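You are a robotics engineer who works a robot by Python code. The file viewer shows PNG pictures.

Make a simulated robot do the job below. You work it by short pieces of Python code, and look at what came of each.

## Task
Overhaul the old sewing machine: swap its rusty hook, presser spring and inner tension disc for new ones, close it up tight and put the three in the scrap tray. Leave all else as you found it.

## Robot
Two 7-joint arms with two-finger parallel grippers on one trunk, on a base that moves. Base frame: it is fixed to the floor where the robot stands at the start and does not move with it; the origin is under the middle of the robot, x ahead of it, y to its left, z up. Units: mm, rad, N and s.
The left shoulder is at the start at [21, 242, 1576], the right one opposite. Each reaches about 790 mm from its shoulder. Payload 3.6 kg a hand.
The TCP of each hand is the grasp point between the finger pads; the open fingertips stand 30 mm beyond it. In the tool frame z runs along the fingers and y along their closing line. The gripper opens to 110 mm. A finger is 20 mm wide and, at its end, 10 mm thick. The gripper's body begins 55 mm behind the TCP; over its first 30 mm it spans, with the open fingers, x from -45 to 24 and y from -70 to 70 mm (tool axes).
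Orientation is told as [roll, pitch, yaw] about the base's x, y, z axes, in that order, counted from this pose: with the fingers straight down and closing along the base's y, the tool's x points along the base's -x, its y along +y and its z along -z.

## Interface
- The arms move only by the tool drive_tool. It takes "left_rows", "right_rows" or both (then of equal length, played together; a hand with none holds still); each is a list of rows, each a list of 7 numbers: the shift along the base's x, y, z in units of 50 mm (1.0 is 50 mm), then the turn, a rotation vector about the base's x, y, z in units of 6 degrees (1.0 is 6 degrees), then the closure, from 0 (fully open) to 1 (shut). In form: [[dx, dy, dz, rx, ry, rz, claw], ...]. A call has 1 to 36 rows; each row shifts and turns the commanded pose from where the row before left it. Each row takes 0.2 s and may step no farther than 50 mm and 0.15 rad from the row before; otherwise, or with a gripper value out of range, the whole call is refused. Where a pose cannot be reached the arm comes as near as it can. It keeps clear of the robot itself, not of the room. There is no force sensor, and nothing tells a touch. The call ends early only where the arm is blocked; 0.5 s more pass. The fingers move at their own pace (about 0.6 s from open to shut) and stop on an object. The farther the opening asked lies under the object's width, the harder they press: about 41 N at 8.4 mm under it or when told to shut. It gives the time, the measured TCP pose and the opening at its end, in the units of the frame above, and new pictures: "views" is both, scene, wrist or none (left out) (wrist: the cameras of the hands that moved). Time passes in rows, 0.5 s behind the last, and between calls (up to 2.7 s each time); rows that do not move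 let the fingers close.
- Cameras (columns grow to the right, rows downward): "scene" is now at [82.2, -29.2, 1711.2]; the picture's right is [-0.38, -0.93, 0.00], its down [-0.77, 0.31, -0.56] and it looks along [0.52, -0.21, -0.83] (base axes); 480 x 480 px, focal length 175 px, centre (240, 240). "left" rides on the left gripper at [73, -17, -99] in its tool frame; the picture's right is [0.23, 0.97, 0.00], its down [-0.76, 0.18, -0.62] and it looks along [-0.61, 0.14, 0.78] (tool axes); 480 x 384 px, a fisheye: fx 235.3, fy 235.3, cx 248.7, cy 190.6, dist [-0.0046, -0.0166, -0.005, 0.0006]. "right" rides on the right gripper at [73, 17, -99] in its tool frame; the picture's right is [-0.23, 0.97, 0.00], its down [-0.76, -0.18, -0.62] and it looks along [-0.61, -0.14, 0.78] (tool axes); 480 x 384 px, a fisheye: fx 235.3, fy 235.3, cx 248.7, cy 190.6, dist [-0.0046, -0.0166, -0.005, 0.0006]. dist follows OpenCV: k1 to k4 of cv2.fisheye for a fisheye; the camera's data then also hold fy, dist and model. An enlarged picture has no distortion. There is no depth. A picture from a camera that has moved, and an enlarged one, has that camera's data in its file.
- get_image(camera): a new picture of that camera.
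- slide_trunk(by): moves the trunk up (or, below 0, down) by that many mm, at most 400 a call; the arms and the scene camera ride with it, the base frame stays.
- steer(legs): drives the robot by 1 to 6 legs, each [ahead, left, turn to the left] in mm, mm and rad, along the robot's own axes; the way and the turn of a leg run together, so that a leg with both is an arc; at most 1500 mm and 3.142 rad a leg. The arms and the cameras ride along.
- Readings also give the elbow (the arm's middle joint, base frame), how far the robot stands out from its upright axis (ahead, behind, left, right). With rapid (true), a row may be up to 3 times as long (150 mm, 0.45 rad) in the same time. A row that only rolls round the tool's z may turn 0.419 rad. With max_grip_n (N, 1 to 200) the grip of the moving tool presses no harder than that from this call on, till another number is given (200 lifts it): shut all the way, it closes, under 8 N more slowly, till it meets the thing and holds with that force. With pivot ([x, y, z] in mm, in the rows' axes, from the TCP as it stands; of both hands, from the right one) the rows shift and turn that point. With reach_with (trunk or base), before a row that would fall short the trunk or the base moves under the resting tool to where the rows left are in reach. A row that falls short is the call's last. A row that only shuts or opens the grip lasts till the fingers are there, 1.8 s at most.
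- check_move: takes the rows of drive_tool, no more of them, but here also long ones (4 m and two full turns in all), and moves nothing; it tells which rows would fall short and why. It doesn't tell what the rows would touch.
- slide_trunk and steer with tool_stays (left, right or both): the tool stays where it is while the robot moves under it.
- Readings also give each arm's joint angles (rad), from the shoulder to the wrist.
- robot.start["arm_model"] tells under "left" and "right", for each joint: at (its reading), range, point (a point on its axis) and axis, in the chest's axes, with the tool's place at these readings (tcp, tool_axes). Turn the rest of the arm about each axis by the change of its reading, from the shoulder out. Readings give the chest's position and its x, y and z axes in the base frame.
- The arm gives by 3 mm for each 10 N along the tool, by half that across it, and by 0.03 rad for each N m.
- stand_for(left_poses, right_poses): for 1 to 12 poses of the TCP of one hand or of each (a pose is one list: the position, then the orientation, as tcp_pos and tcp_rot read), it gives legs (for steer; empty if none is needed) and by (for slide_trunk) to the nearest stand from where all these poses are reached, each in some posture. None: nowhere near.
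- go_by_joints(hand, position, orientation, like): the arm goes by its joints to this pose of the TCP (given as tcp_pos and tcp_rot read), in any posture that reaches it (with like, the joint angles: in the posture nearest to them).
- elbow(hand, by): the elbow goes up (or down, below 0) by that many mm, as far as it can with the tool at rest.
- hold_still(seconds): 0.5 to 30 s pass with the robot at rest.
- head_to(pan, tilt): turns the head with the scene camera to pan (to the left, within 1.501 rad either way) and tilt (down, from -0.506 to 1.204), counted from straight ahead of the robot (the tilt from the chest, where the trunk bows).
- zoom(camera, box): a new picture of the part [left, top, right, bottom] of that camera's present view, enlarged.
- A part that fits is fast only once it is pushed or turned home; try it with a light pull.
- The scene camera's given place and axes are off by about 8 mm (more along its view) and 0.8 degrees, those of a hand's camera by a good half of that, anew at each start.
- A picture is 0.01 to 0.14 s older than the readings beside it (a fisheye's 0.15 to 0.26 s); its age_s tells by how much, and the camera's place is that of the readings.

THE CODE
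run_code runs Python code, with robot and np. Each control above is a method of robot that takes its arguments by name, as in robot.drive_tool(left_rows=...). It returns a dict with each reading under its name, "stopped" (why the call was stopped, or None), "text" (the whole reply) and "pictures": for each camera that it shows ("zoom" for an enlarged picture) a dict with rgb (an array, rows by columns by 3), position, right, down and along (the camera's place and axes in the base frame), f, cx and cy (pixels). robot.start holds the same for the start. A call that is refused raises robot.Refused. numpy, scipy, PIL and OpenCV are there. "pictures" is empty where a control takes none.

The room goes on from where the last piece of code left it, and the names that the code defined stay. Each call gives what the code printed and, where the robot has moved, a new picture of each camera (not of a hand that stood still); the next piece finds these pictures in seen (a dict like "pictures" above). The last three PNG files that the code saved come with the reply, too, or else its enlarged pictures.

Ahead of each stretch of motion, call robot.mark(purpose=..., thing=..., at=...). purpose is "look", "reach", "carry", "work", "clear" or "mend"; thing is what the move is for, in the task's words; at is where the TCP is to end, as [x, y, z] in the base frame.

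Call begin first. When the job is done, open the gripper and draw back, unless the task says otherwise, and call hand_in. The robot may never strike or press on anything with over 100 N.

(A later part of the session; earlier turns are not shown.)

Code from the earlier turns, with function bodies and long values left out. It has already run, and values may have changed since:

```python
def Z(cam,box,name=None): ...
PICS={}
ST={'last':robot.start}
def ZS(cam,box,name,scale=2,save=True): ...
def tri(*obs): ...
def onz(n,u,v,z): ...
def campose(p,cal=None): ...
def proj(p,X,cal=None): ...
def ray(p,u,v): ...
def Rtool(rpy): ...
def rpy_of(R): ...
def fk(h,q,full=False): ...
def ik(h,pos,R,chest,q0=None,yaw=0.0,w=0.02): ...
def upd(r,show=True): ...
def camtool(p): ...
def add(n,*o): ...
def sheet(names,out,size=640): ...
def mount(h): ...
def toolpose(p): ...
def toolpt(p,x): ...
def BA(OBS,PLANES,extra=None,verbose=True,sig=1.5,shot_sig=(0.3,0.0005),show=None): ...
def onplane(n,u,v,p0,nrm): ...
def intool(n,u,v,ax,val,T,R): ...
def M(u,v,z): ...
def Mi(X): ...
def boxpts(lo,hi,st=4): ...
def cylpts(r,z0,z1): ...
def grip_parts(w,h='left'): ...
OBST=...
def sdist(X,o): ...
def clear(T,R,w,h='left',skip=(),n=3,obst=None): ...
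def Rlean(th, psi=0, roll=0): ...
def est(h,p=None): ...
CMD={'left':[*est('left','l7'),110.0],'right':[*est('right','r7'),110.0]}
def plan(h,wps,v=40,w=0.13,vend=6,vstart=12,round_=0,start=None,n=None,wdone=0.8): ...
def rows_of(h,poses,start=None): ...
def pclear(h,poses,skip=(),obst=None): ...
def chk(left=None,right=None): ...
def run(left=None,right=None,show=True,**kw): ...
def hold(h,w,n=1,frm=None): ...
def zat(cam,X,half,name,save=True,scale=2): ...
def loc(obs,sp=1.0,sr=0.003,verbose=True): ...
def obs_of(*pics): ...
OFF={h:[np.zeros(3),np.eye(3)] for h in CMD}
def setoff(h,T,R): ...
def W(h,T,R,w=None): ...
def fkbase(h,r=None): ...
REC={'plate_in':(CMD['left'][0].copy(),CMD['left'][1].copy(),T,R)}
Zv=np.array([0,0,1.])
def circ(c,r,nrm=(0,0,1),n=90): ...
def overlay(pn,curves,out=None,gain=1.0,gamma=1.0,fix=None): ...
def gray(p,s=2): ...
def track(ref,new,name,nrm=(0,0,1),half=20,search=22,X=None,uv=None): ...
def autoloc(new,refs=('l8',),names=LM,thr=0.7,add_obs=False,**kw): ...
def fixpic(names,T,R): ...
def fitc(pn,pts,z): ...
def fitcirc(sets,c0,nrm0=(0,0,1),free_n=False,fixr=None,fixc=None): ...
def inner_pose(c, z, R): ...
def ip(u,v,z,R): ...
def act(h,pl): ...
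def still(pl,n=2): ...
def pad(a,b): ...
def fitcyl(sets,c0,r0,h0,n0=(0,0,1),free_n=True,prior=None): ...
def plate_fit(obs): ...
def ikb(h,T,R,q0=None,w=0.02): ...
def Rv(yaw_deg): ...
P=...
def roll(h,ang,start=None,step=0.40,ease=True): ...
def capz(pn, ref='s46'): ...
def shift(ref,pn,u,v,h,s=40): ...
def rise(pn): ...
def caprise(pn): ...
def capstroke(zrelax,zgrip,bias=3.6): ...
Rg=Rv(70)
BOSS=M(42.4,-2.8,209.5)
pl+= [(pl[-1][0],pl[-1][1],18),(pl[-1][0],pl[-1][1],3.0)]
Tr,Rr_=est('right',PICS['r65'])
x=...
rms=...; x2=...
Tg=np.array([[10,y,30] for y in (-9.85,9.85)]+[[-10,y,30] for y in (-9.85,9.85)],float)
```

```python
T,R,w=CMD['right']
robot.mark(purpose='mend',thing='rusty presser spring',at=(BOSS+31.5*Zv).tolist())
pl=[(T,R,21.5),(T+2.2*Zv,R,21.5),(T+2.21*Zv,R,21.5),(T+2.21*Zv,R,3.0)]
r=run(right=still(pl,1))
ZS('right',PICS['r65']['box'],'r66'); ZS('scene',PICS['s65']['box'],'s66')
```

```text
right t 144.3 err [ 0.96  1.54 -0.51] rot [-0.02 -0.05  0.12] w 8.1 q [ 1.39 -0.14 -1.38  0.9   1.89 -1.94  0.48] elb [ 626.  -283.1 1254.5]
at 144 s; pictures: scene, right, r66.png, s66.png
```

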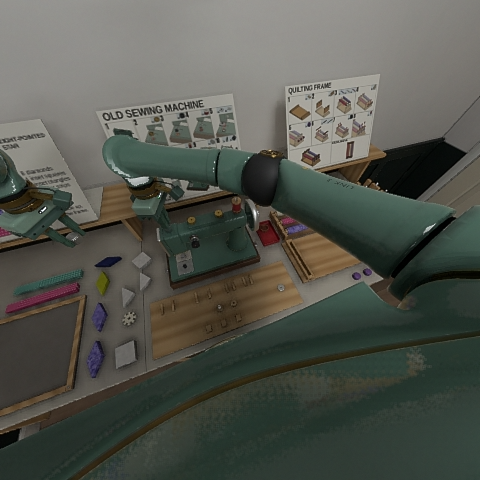

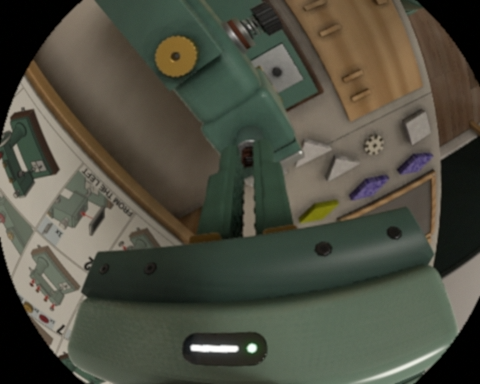

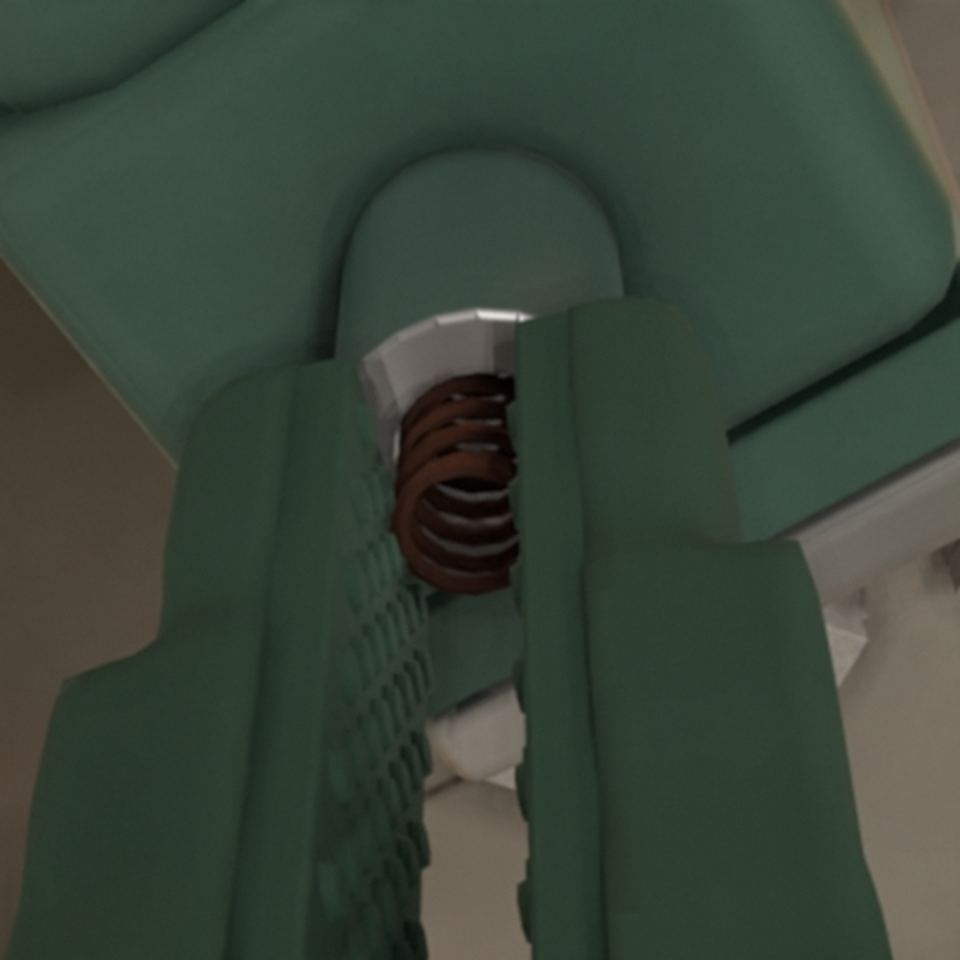

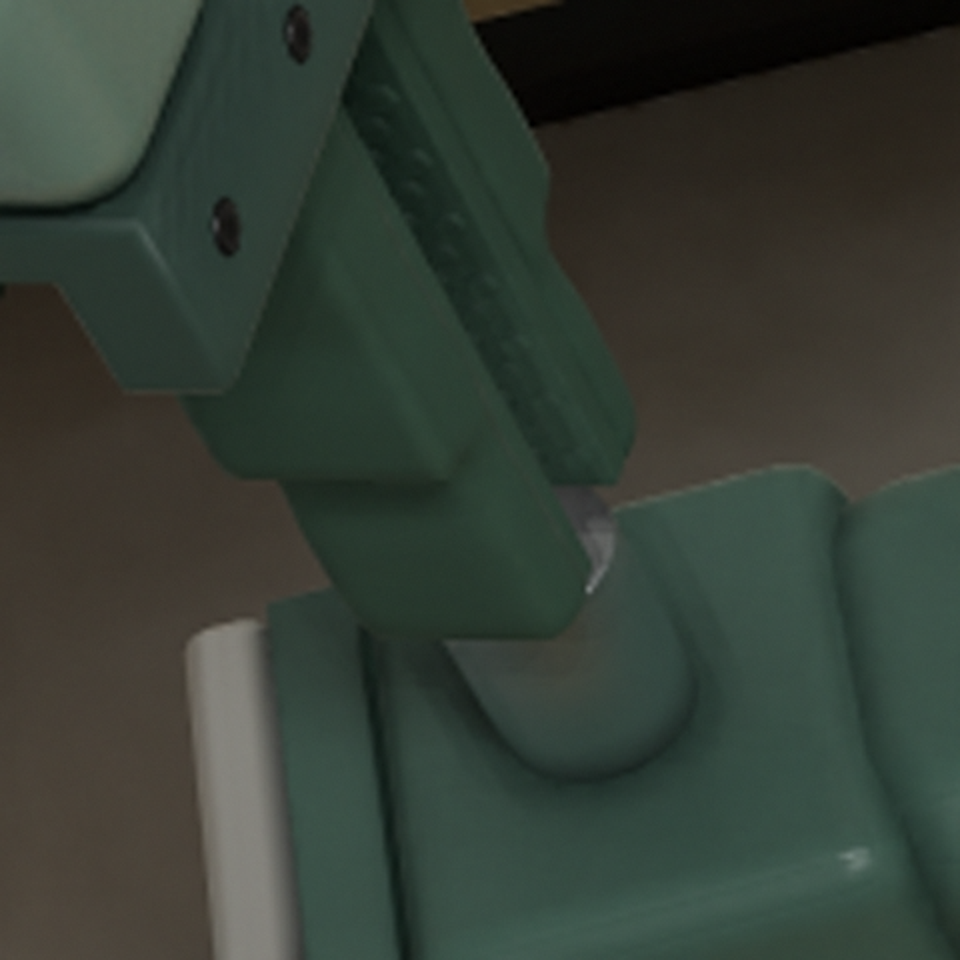

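```python
REC['spr_out']=[np.array(CMD['right'][0]),CMD['right'][1].copy(),3.0]
T,R,w=CMD['right']
robot.mark(purpose='carry',thing='rusty presser spring',at=(T+44*Zv).tolist())
r=run(right=still(plan('right',[(T+44*Zv,R,3.0)],v=10,vend=5,vstart=4)))
zat('right',M(42.3,-2.9,228),32,'r67'); zat('scene',M(42.4,-2.8,230),45,'s67'); zat('right',M(42.4,-40,200),95,'r67w')
```

```text
right t 145.8 err [ 0.06  0.44 -0.41] rot [-0.    0.    0.12] w 8.1 q [ 1.46 -0.13 -1.36  0.94  1.99 -2.04  0.56] elb [ 633.5 -287.7 1279.7]
at 146 s; pictures: scene, right, r67.png, s67.png, r67w.png
```

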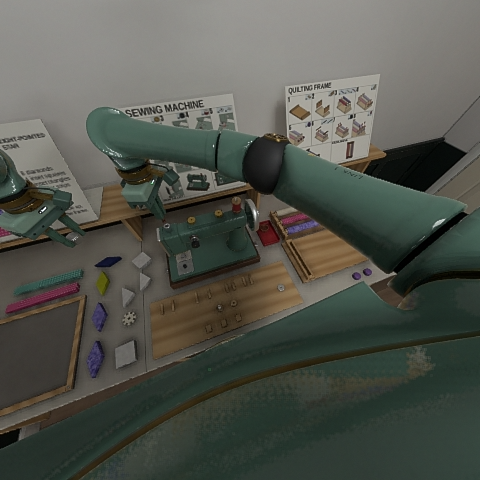

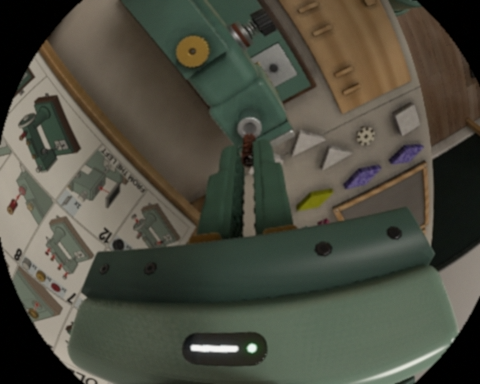

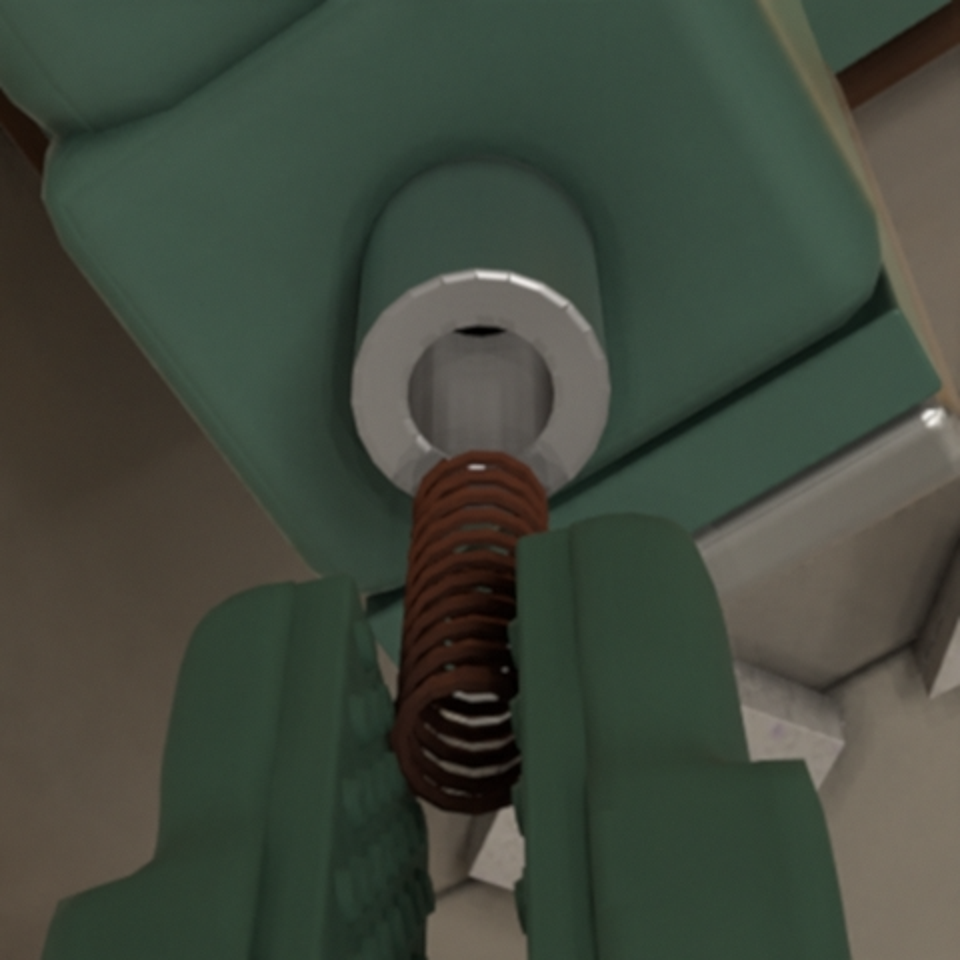

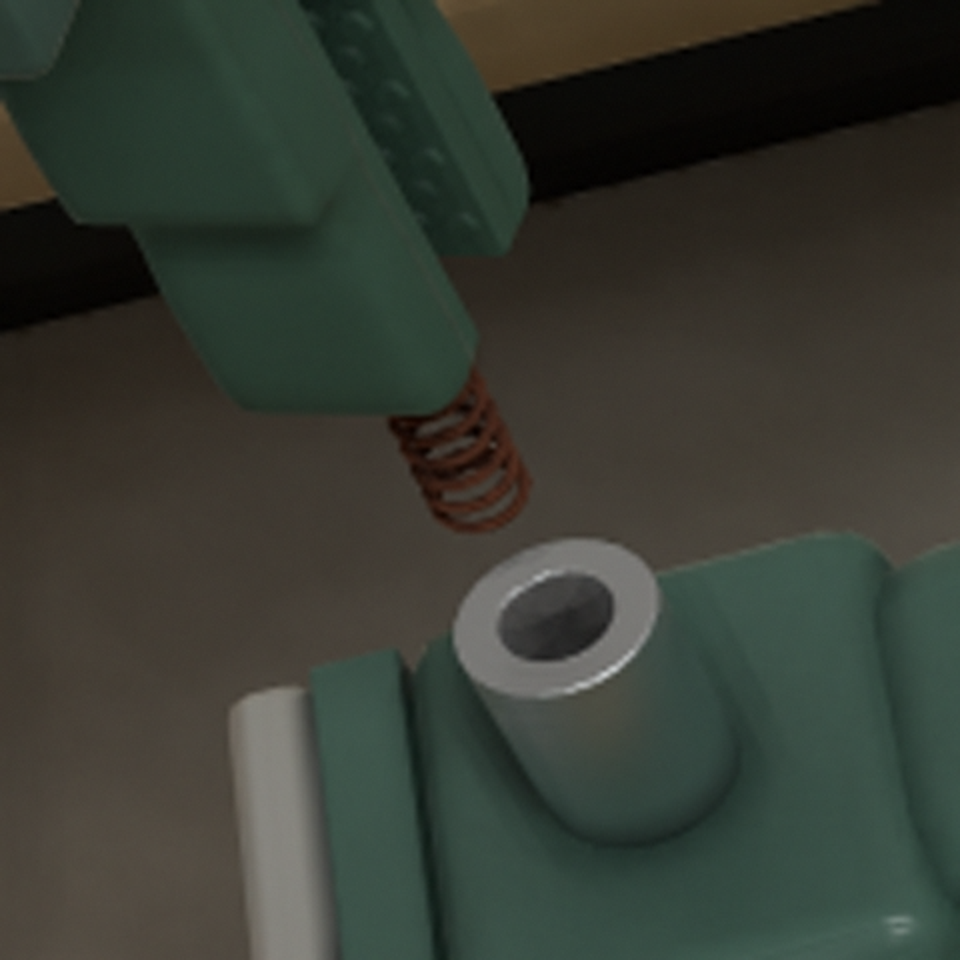

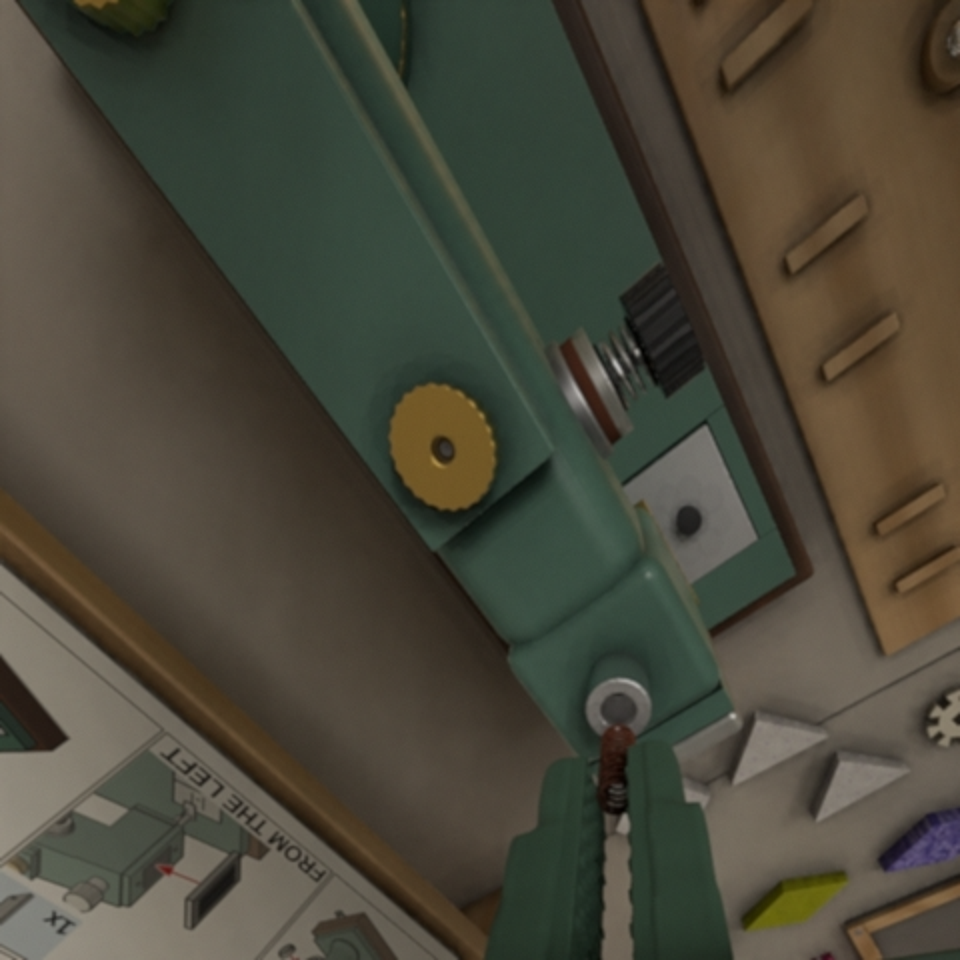

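```python
Tr,Rr_=loc([('r67w','nut1',443,447),('r67w','cvFL',553,455),('r67w','cvBL',437,551),('r67w','bFL',888,654),('r67','boss',480.5,390)],sp=2,sr=0.0015)
fixpic(['r67','r67w'],Tr,Rr_); print(Mi(Tr))
x2,rms=fitcirc([('s67',[(425,505),(440,526),(470,532),(505,523),(527,500),(532,483)],0,4.75)],BOSS+20*Zv,fixc=lambda c:list((Mi(c)[:2]-Mi(Tr)[:2])*3))
print('spring bottom',Mi(x2[:3]),Rr_.T@(x2[:3]-Tr),rms)
zat('scene',M(80,-392,-50),90,'s68')
ring=lambda z,u0,u1,v0,v1:np.array([M(u,v,z) for u in np.linspace(u0,u1,20) for v in (v0,v1)]+[M(u,v,z) for v in np.linspace(v0,v1,12) for u in (u0,u1)])
overlay('s68',[ring(-41,17,144,-432,-351),circ(M(74,-402,-58),4.7),circ(M(42,-392,-58),14)],gamma=0.7)
Rt=Rv(80)
plR=plan('right',[W('right',M(-45,-90,290),Rv(72),3),W('right',M(-85,-300,190),Rv(78),3),W('right',M(-40,-402,110),Rt,3),W('right',M(74,-402,50),Rt,3),W('right',M(74,-402,22),Rt,3)],v=45,round_=22)
print(len(plR),pclear('right',act('right',plR)),chk(right=plR))
print(min([(round(float(sdist(Mi(np.array([T+R@[0,0,58]])),o).min()),1),k,i) for i,(T,R,w) in enumerate(act('right',plR)) for k,o in OBST.items()]))
```

```text
loc right vs cmd [-0.07  0.13 -0.72] [ 0.01  0.05 -0.03] res [4.  3.3 2.8 2.8 0.7] sd [0.25 0.26 0.7 ]
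[ 42.44  -4.42 288.11]
spring bottom [ 42.21  -2.2  228.56] [-2.07  0.81 59.54] 2.180496858504104
19 (6.6, 'hous', 'wheel', 10) every row is in reach
(11.2, 'cap', 0)
at 146 s; pictures: scene, s68.png, s68_o.png
```

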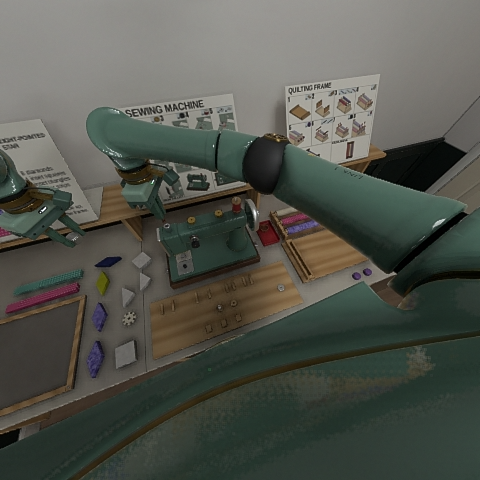

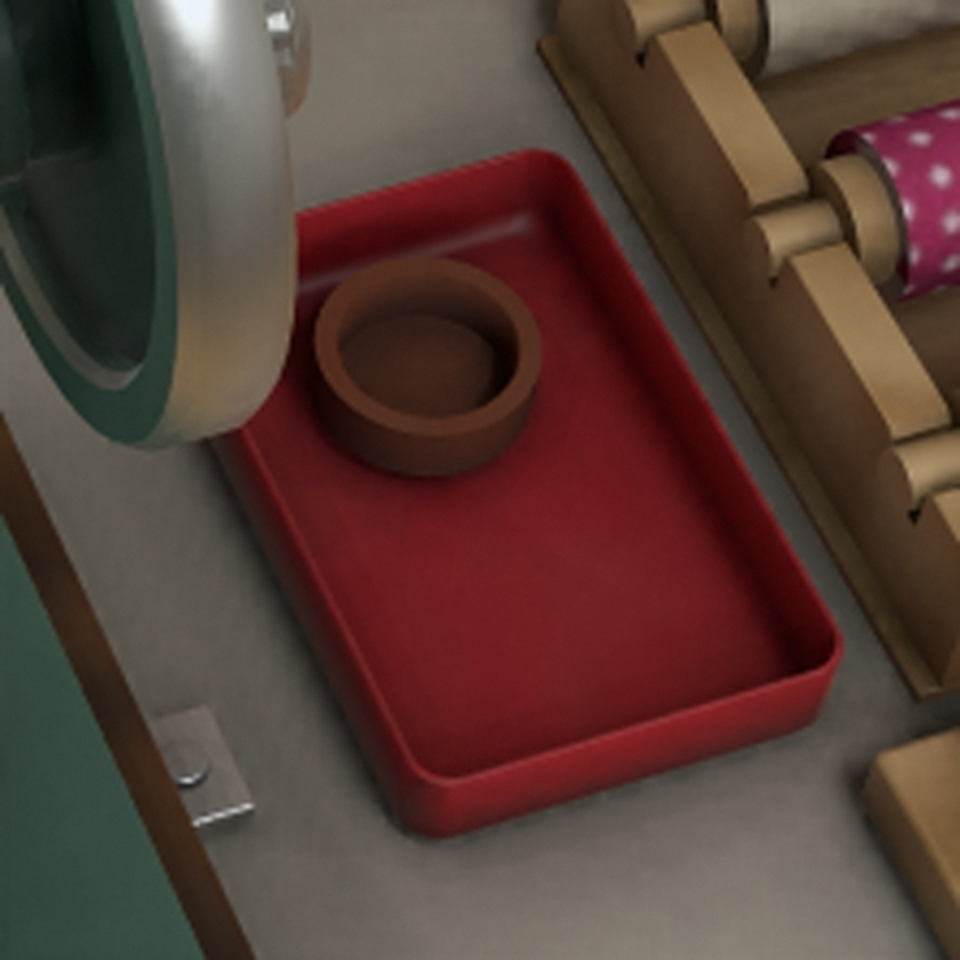

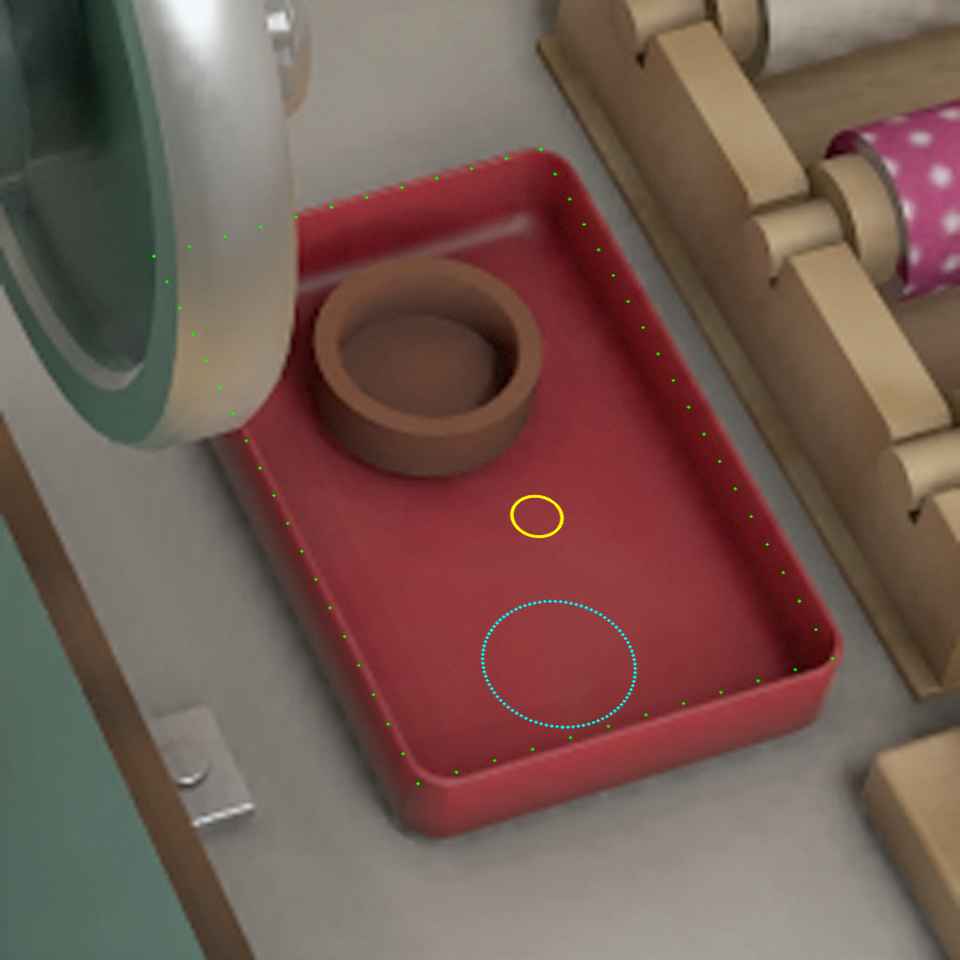

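```python
OBST['hub']=('b',[25,-340,140],[62,-320,175])
setoff('right',M(42.4,-3.6,287.3),Rr_)
Rt=Rv(85)
plR=plan('right',[W('right',M(-45,-90,288),Rv(72),3),W('right',M(-110,-300,185),Rv(78),3),W('right',M(-70,-414,100),Rt,3),W('right',M(78,-413,48),Rt,3),W('right',M(78,-413,14),Rt,3)],v=45,round_=22)
print(len(plR),pclear('right',act('right',plR)))
print(min([(round(float(sdist(Mi(np.array([T+R@[0,0,58]])),o).min()),1),k,i) for i,(T,R,w) in enumerate(act('right',plR)) for k,o in OBST.items()]))
print([Mi(T).round().tolist() for T,R,w in plR[-8:]])
if pclear('right',act('right',plR))[0]>12:
    robot.mark(purpose='carry',thing='rusty presser spring',at=M(78,-413,1).tolist())
    r=run(right=still(plR))
    zat('right',M(78,-413,-50),45,'r69'); zat('scene',M(80,-400,-45),70,'s69')
```

```text
20 (22.1, 'wrist', 'hub', 17)
(11.7, 'cap', 0)
[[-68.0, -405.0, 107.0], [-35.0, -414.0, 89.0], [5.0, -414.0, 75.0], [41.0, -414.0, 62.0], [65.0, -414.0, 49.0], [75.0, -414.0, 34.0], [77.0, -414.0, 22.0], [78.0, -414.0, 16.0]]
right t 150.5 err [-1.54  0.3  -2.41] rot [ 0.11 -0.08 -0.13] w 8.1 q [ 0.94  0.53 -1.19  0.75  1.54 -1.35 -0.85] elb [ 555.8 -488.5 1154.6]
at 150 s; pictures: scene, right, r69.png, s69.png
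```

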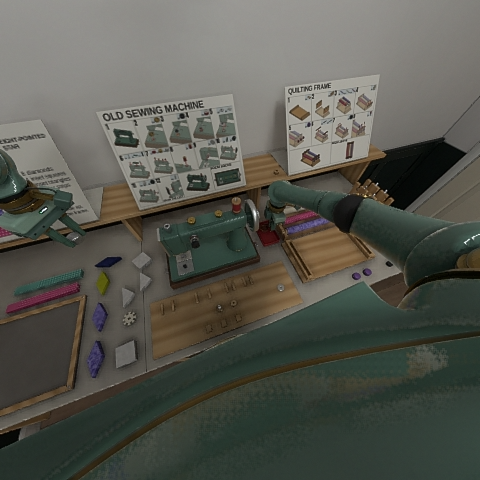

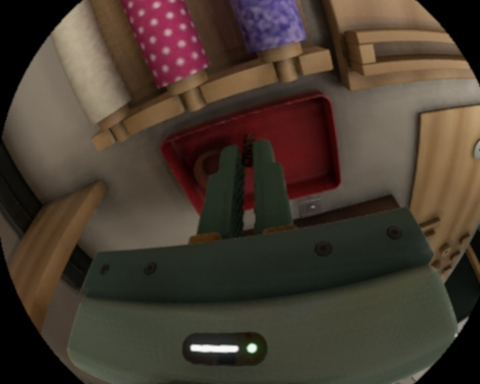

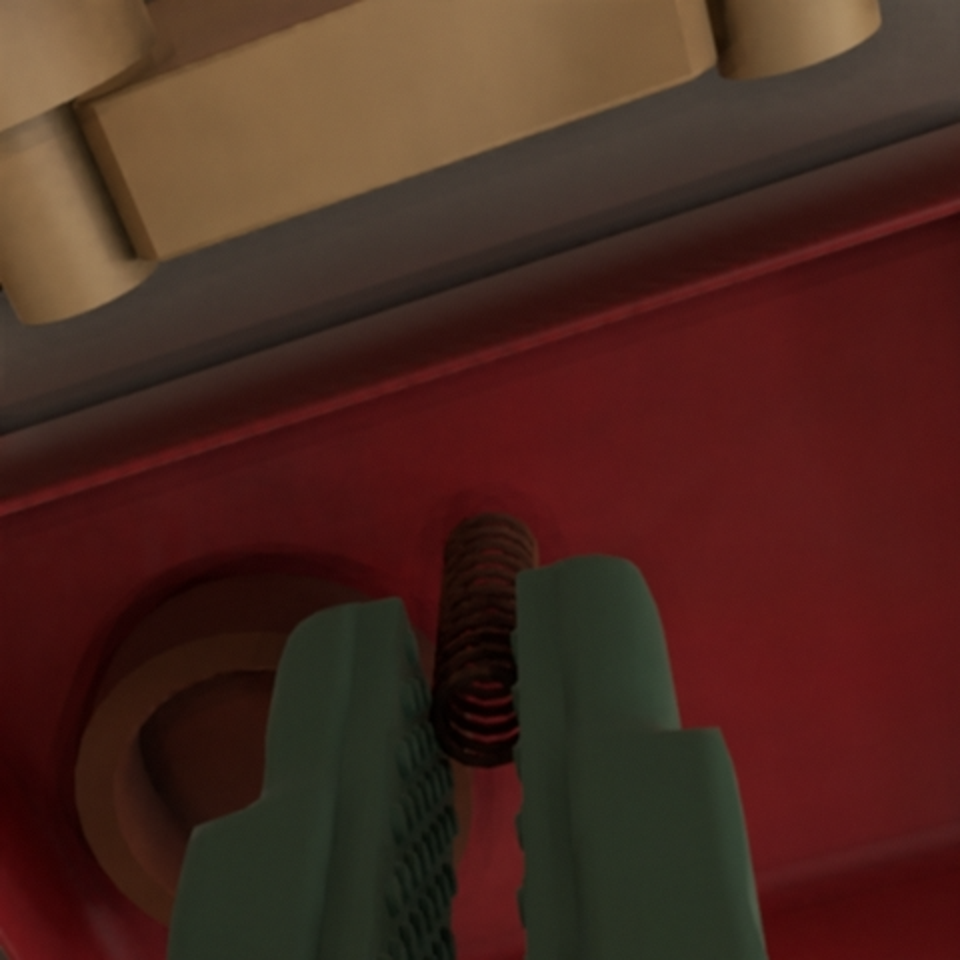

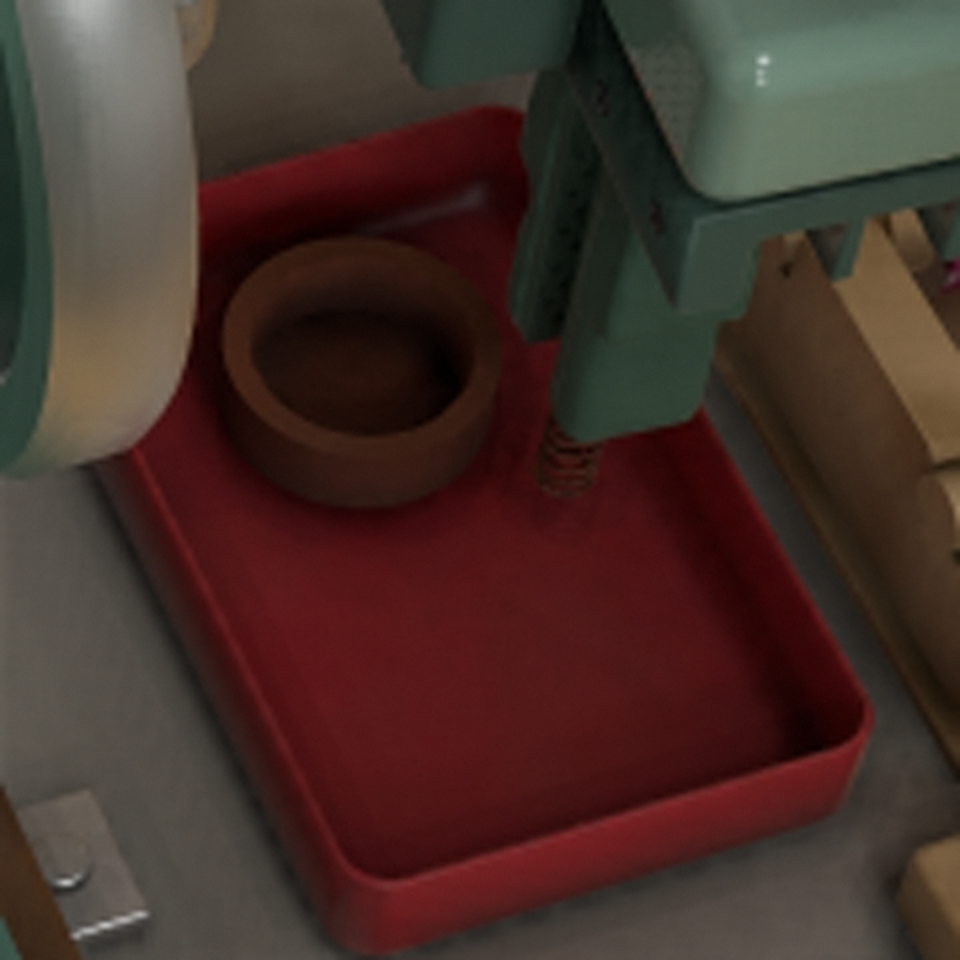

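```python
Tr,Rr_=est('right',PICS['r69']); fixpic(['r69'],Tr,Rr_); print(Mi(Tr))
c,n,r_,h_=fitcyl([('s69',[(222,340),(250,275),(300,247),(360,238),(430,255),(482,295),(500,350),(478,400),(430,427),(360,436),(290,420),(240,385)],0),('s69',[(250,460),(300,495),(360,507),(430,494),(470,460)],1),('r69c',[(77,780),(90,715),(130,670),(190,640),(260,632),(110,870),(160,920),(470,815)],0),('r69c',[(130,625),(190,587),(270,574),(330,585)],1)],M(110,-385,-44),21,14,free_n=False)
x2,rms=fitcirc([('s69',[(538,478),(545,492),(568,499),(590,490)],0,4.75),('r69c',[(446,545),(460,523),(490,513),(522,522),(538,548)],0,4.75)],M(78,-413,-45))
print('spring bottom',Mi(x2[:3]),Rr_.T@(x2[:3]-Tr),rms)
```

```text
[  76.91 -413.59   13.39]
top [ 108.02 -392.42  -41.59] bottom [ 108.02 -392.42  -55.24] axis [0.0, -0.0, 1.0] r 21.01 h 13.65 rms 4.51
spring bottom [  76.7  -411.95  -43.82] [-1.57  0.47 57.22] 1.9737690320573886
at 150 s; pictures: none, as the robot has not moved
```

```python
T,R,w=CMD['right']
robot.mark(purpose='carry',thing='rusty presser spring',at=M(77,-413,1).tolist())
pl=plan('right',[(T-11.8*Zv,R,3.0)],v=6,vend=2,vstart=5)
pl=still(pl,1); pl+=[(pl[-1][0],R,20)]
r=run(right=pl)
ZS('scene',PICS['s69']['box'],'s70'); ZS('right',PICS['r69']['box'],'r70')
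OFF['right'][0]=np.array([-0.3,1.0,-2.4])
SPR=P['sprtop'].copy()
plR=plan('right',[W('right',M(77,-413,40),Rt,20),W('right',M(-75,-405,75),Rt,20),W('right',M(-170,-200,70),Rg,20),W('right',SPR+50*Zv,Rg,20)],v=45,round_=20)
print(len(plR),pclear('right',act('right',plR)),chk(right=plR))
print([Mi(T).round().tolist() for T,R,w in plR])
```

```text
right t 151.5 err [ 1.06  0.5  -1.32] rot [ 0.18  0.03 -0.13] w 20.8 q [ 0.93  0.48 -1.19  0.65  1.54 -1.31 -0.92] elb [ 558.7 -473.5 1150.1]
16 (21.3, 'wrist', 'hub', 1) every row is in reach
[[77.0, -414.0, 16.0], [70.0, -414.0, 36.0], [39.0, -412.0, 51.0], [-3.0, -410.0, 61.0], [-46.0, -407.0, 71.0], [-79.0, -390.0, 76.0], [-99.0, -353.0, 76.0], [-118.0, -313.0, 75.0], [-136.0, -273.0, 74.0], [-155.0, -233.0, 73.0], [-169.0, -193.0, 68.0], [-175.0, -157.0, 56.0], [-179.0, -128.0, 46.0], [-182.0, -107.0, 38.0], [-183.0, -93.0, 33.0], [-184.0, -86.0, 30.0]]
at 152 s; pictures: scene, right, s70.png, r70.png
```

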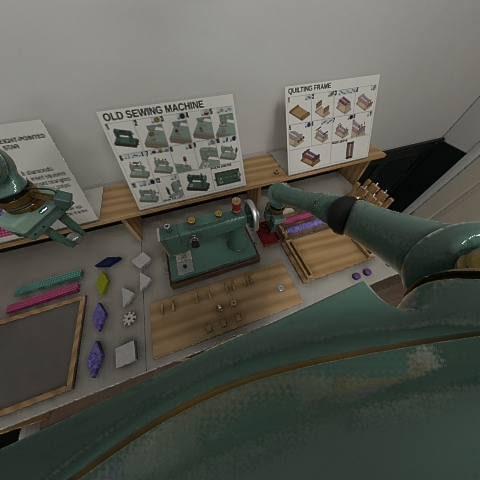

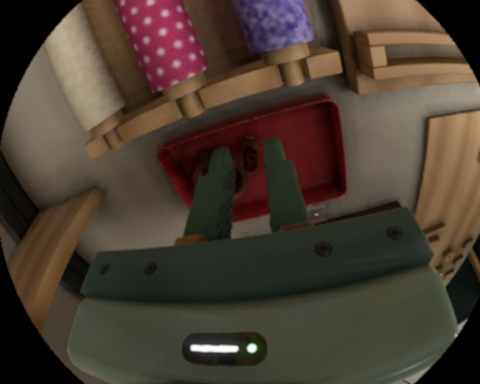

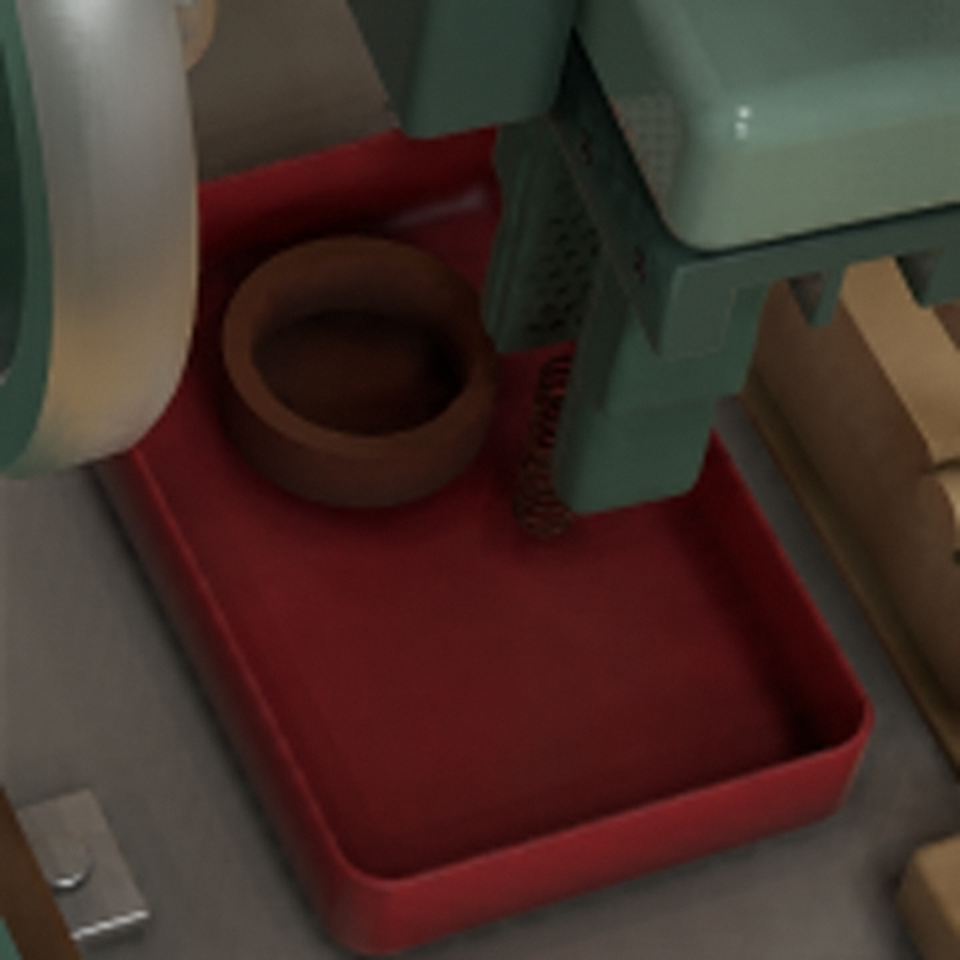

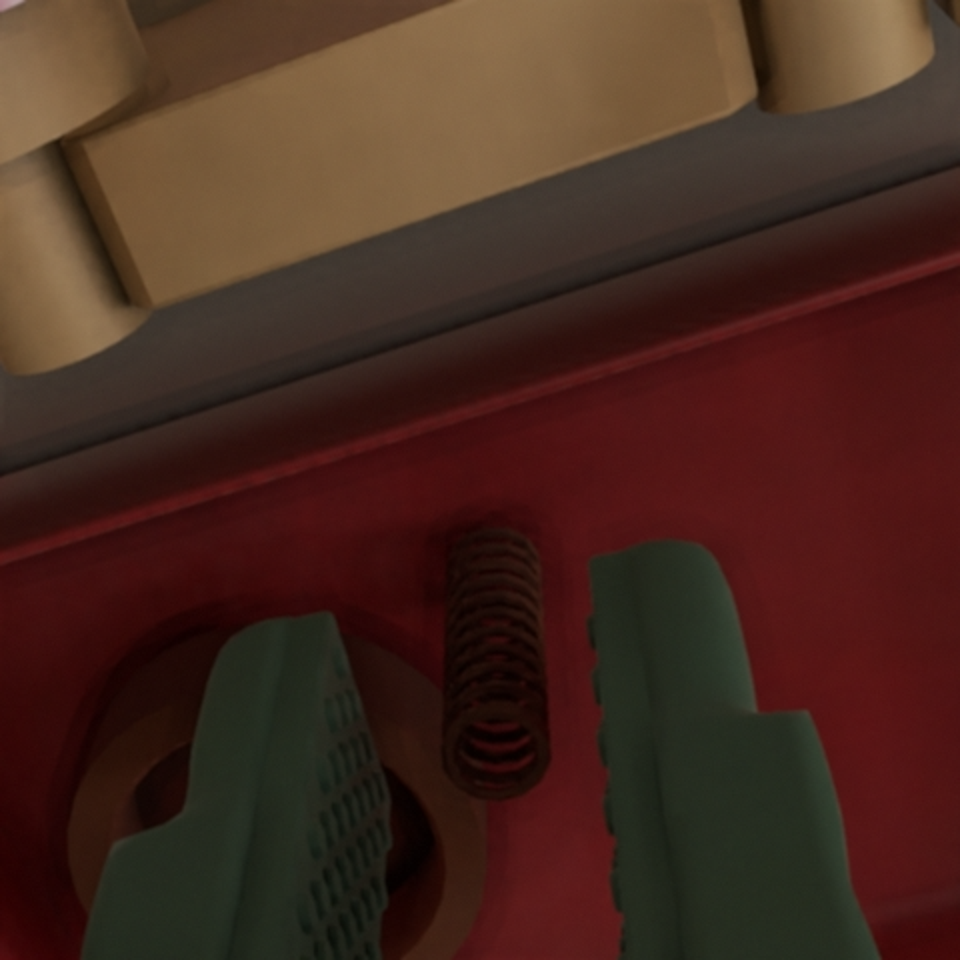

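```python
robot.mark(purpose='reach',thing='new presser spring',at=(SPR+23*Zv).tolist())
r=run(right=still(plR))
zat('right',SPR-8*Zv,32,'r71'); zat('scene',SPR,45,'s71'); zat('right',SPR-20*Zv,120,'r71w')
```

```text
right t 155.3 err [-1.08  1.14 -2.76] rot [-0.16 -0.06  0.32] w 20.8 q [ 0.69  0.25 -1.51  1.7   1.23 -1.83  0.85] elb [ 515.  -403.3 1078.7]
at 155 s; pictures: scene, right, r71.png, s71.png, r71w.png
```

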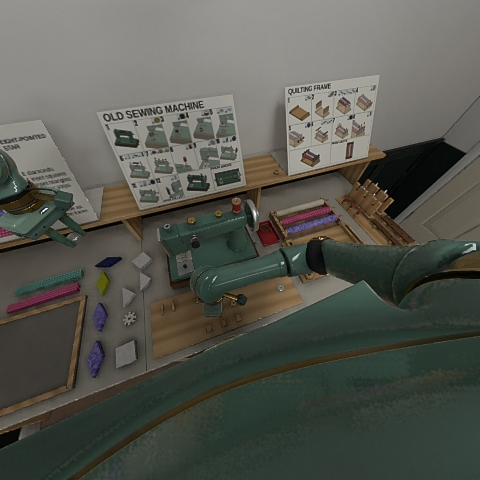

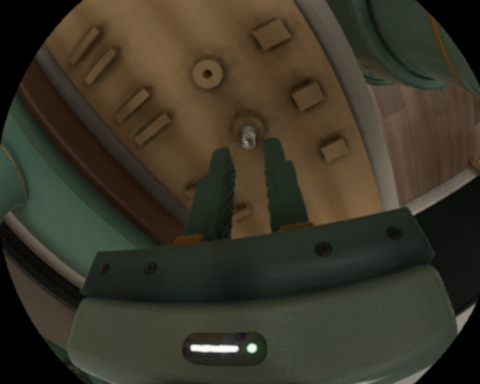

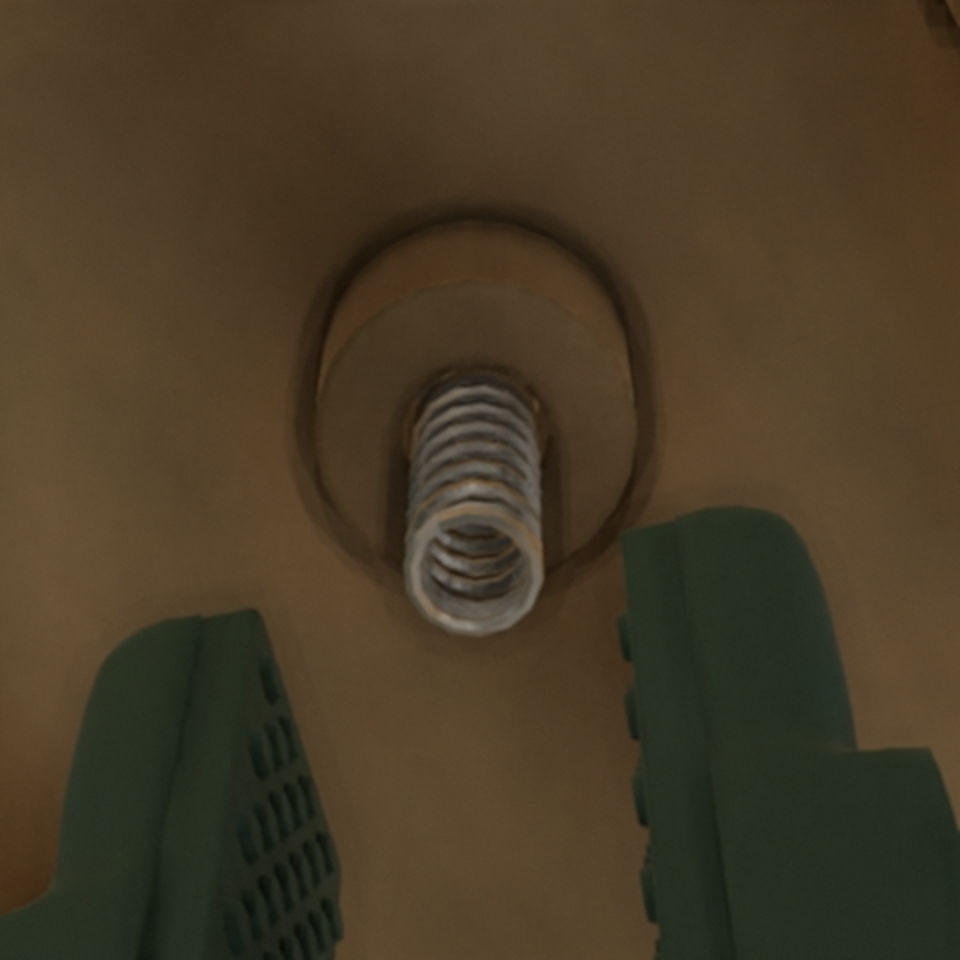

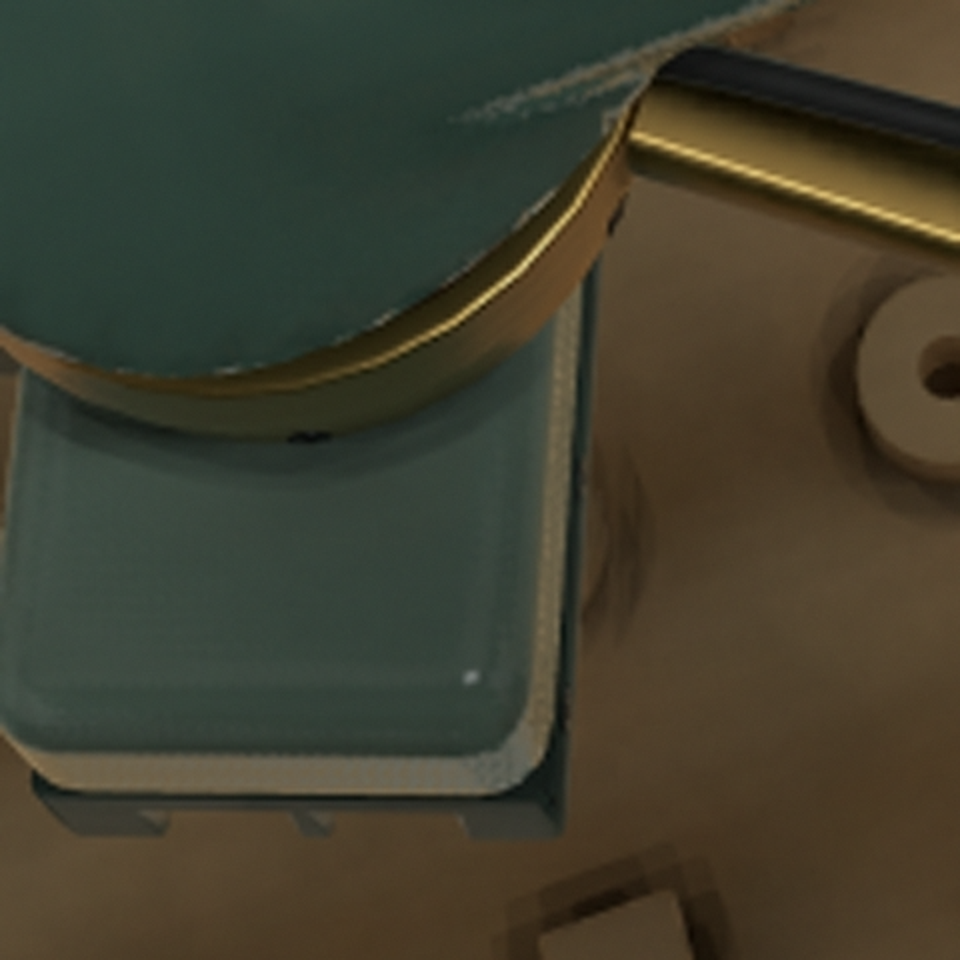

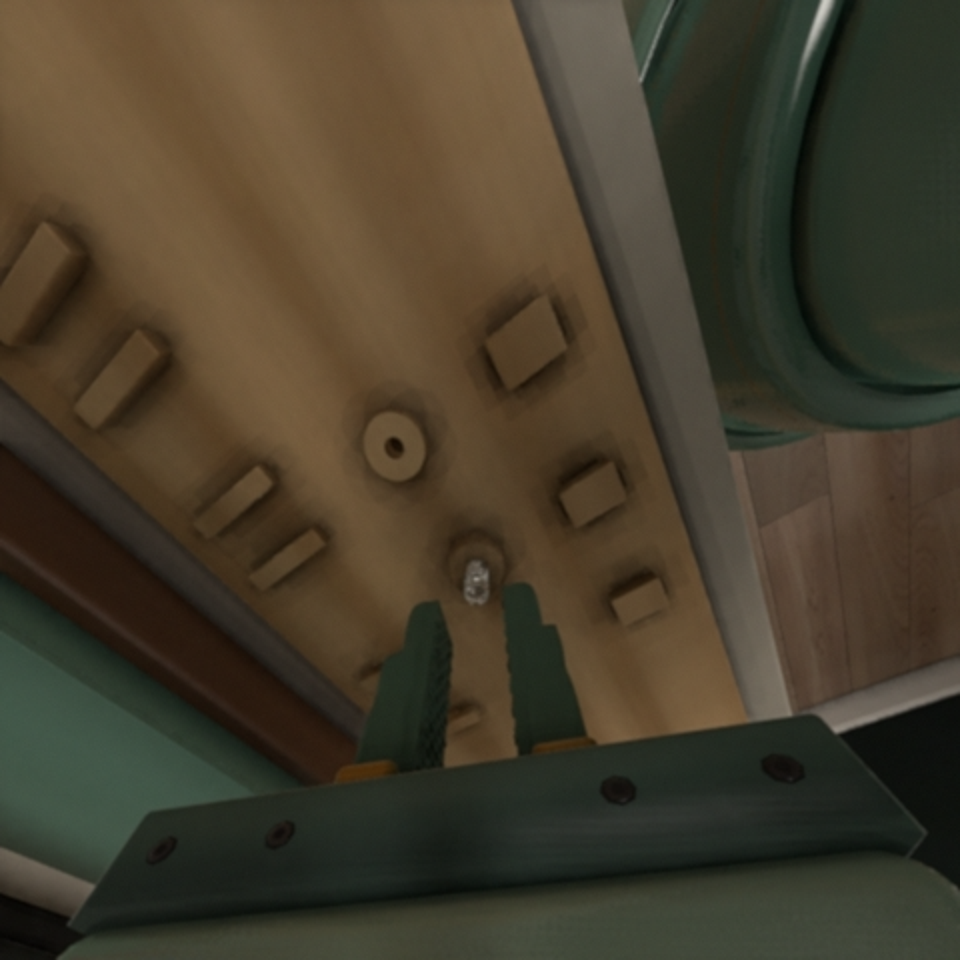

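```python
Tr,Rr_=loc([('r71w','hold',395,446),('r71w','blk3',527,343),('r71w','blk2',593,493),('r71w','blk1',640,600),('r71','sprtop',475,569)],sp=2,sr=0.0015)
fixpic(['r71','r71w'],Tr,Rr_); print(Mi(Tr))
x2,rms=fitcirc([('r71c',[(405,570),(420,525),(475,502),(528,525),(544,570),(525,615),(475,635),(425,615)],0,None)],SPR,fixr={0:4.75},fixc=lambda c:[(c[2]-SPR[2])*3])
print('top',Mi(x2[:3]),x2[6:],Rr_.T@(x2[:3]-Tr),rms)
x3,rms=fitcirc([('r71c',[(316,430),(335,352),(400,298),(475,280),(560,303),(615,355),(636,420),(622,500),(335,510),(380,560),(575,555)],0,None)],SPR-21*Zv,fixr={0:12.5},fixc=lambda c:[(Mi(c)[2]+43.2)*3])
print('holder',Mi(x3[:3]),x3[6:],rms)
```

```text
loc right vs cmd [-0.49  0.88 -3.17] [-0.11 -0.03  0.32] res [1.4 1.1 3.7 3.7 1.2] sd [0.21 0.27 0.63]
[-184.68  -85.38   27.02]
top [-184.43  -85.15  -22.21] [4.83] [-0.37 -0.06 49.23] 0.9909111663937016
holder [-184.3  -85.1  -43.2] [12.06] 1.1192367677600012
at 155 s; pictures: none, as the robot has not moved
```

```python
setoff('right',Tr,Rr_); SPR=x2[:3].copy()
robot.mark(purpose='reach',thing='new presser spring',at=(SPR+23.7*Zv).tolist())
pl=plan('right',[W('right',SPR+23.8*Zv,Rg,17)],v=12,vend=3)
pl+= [(pl[-1][0],pl[-1][1],17),(pl[-1][0],pl[-1][1],2.0)]
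r=run(right=still(pl,1))
ZS('right',PICS['r65']['box'],'r72')
sheet(['r66','r72'],'a')
```

```text
right t 157.0 err [ 0.35  1.23 -2.34] rot [-0.37 -0.05  0.21] w 8.2 q [ 0.67  0.23 -1.52  1.61  1.16 -1.74  0.78] elb [ 511.1 -399.9 1073.5]
at 157 s; pictures: scene, right, r72.png, a.png
```

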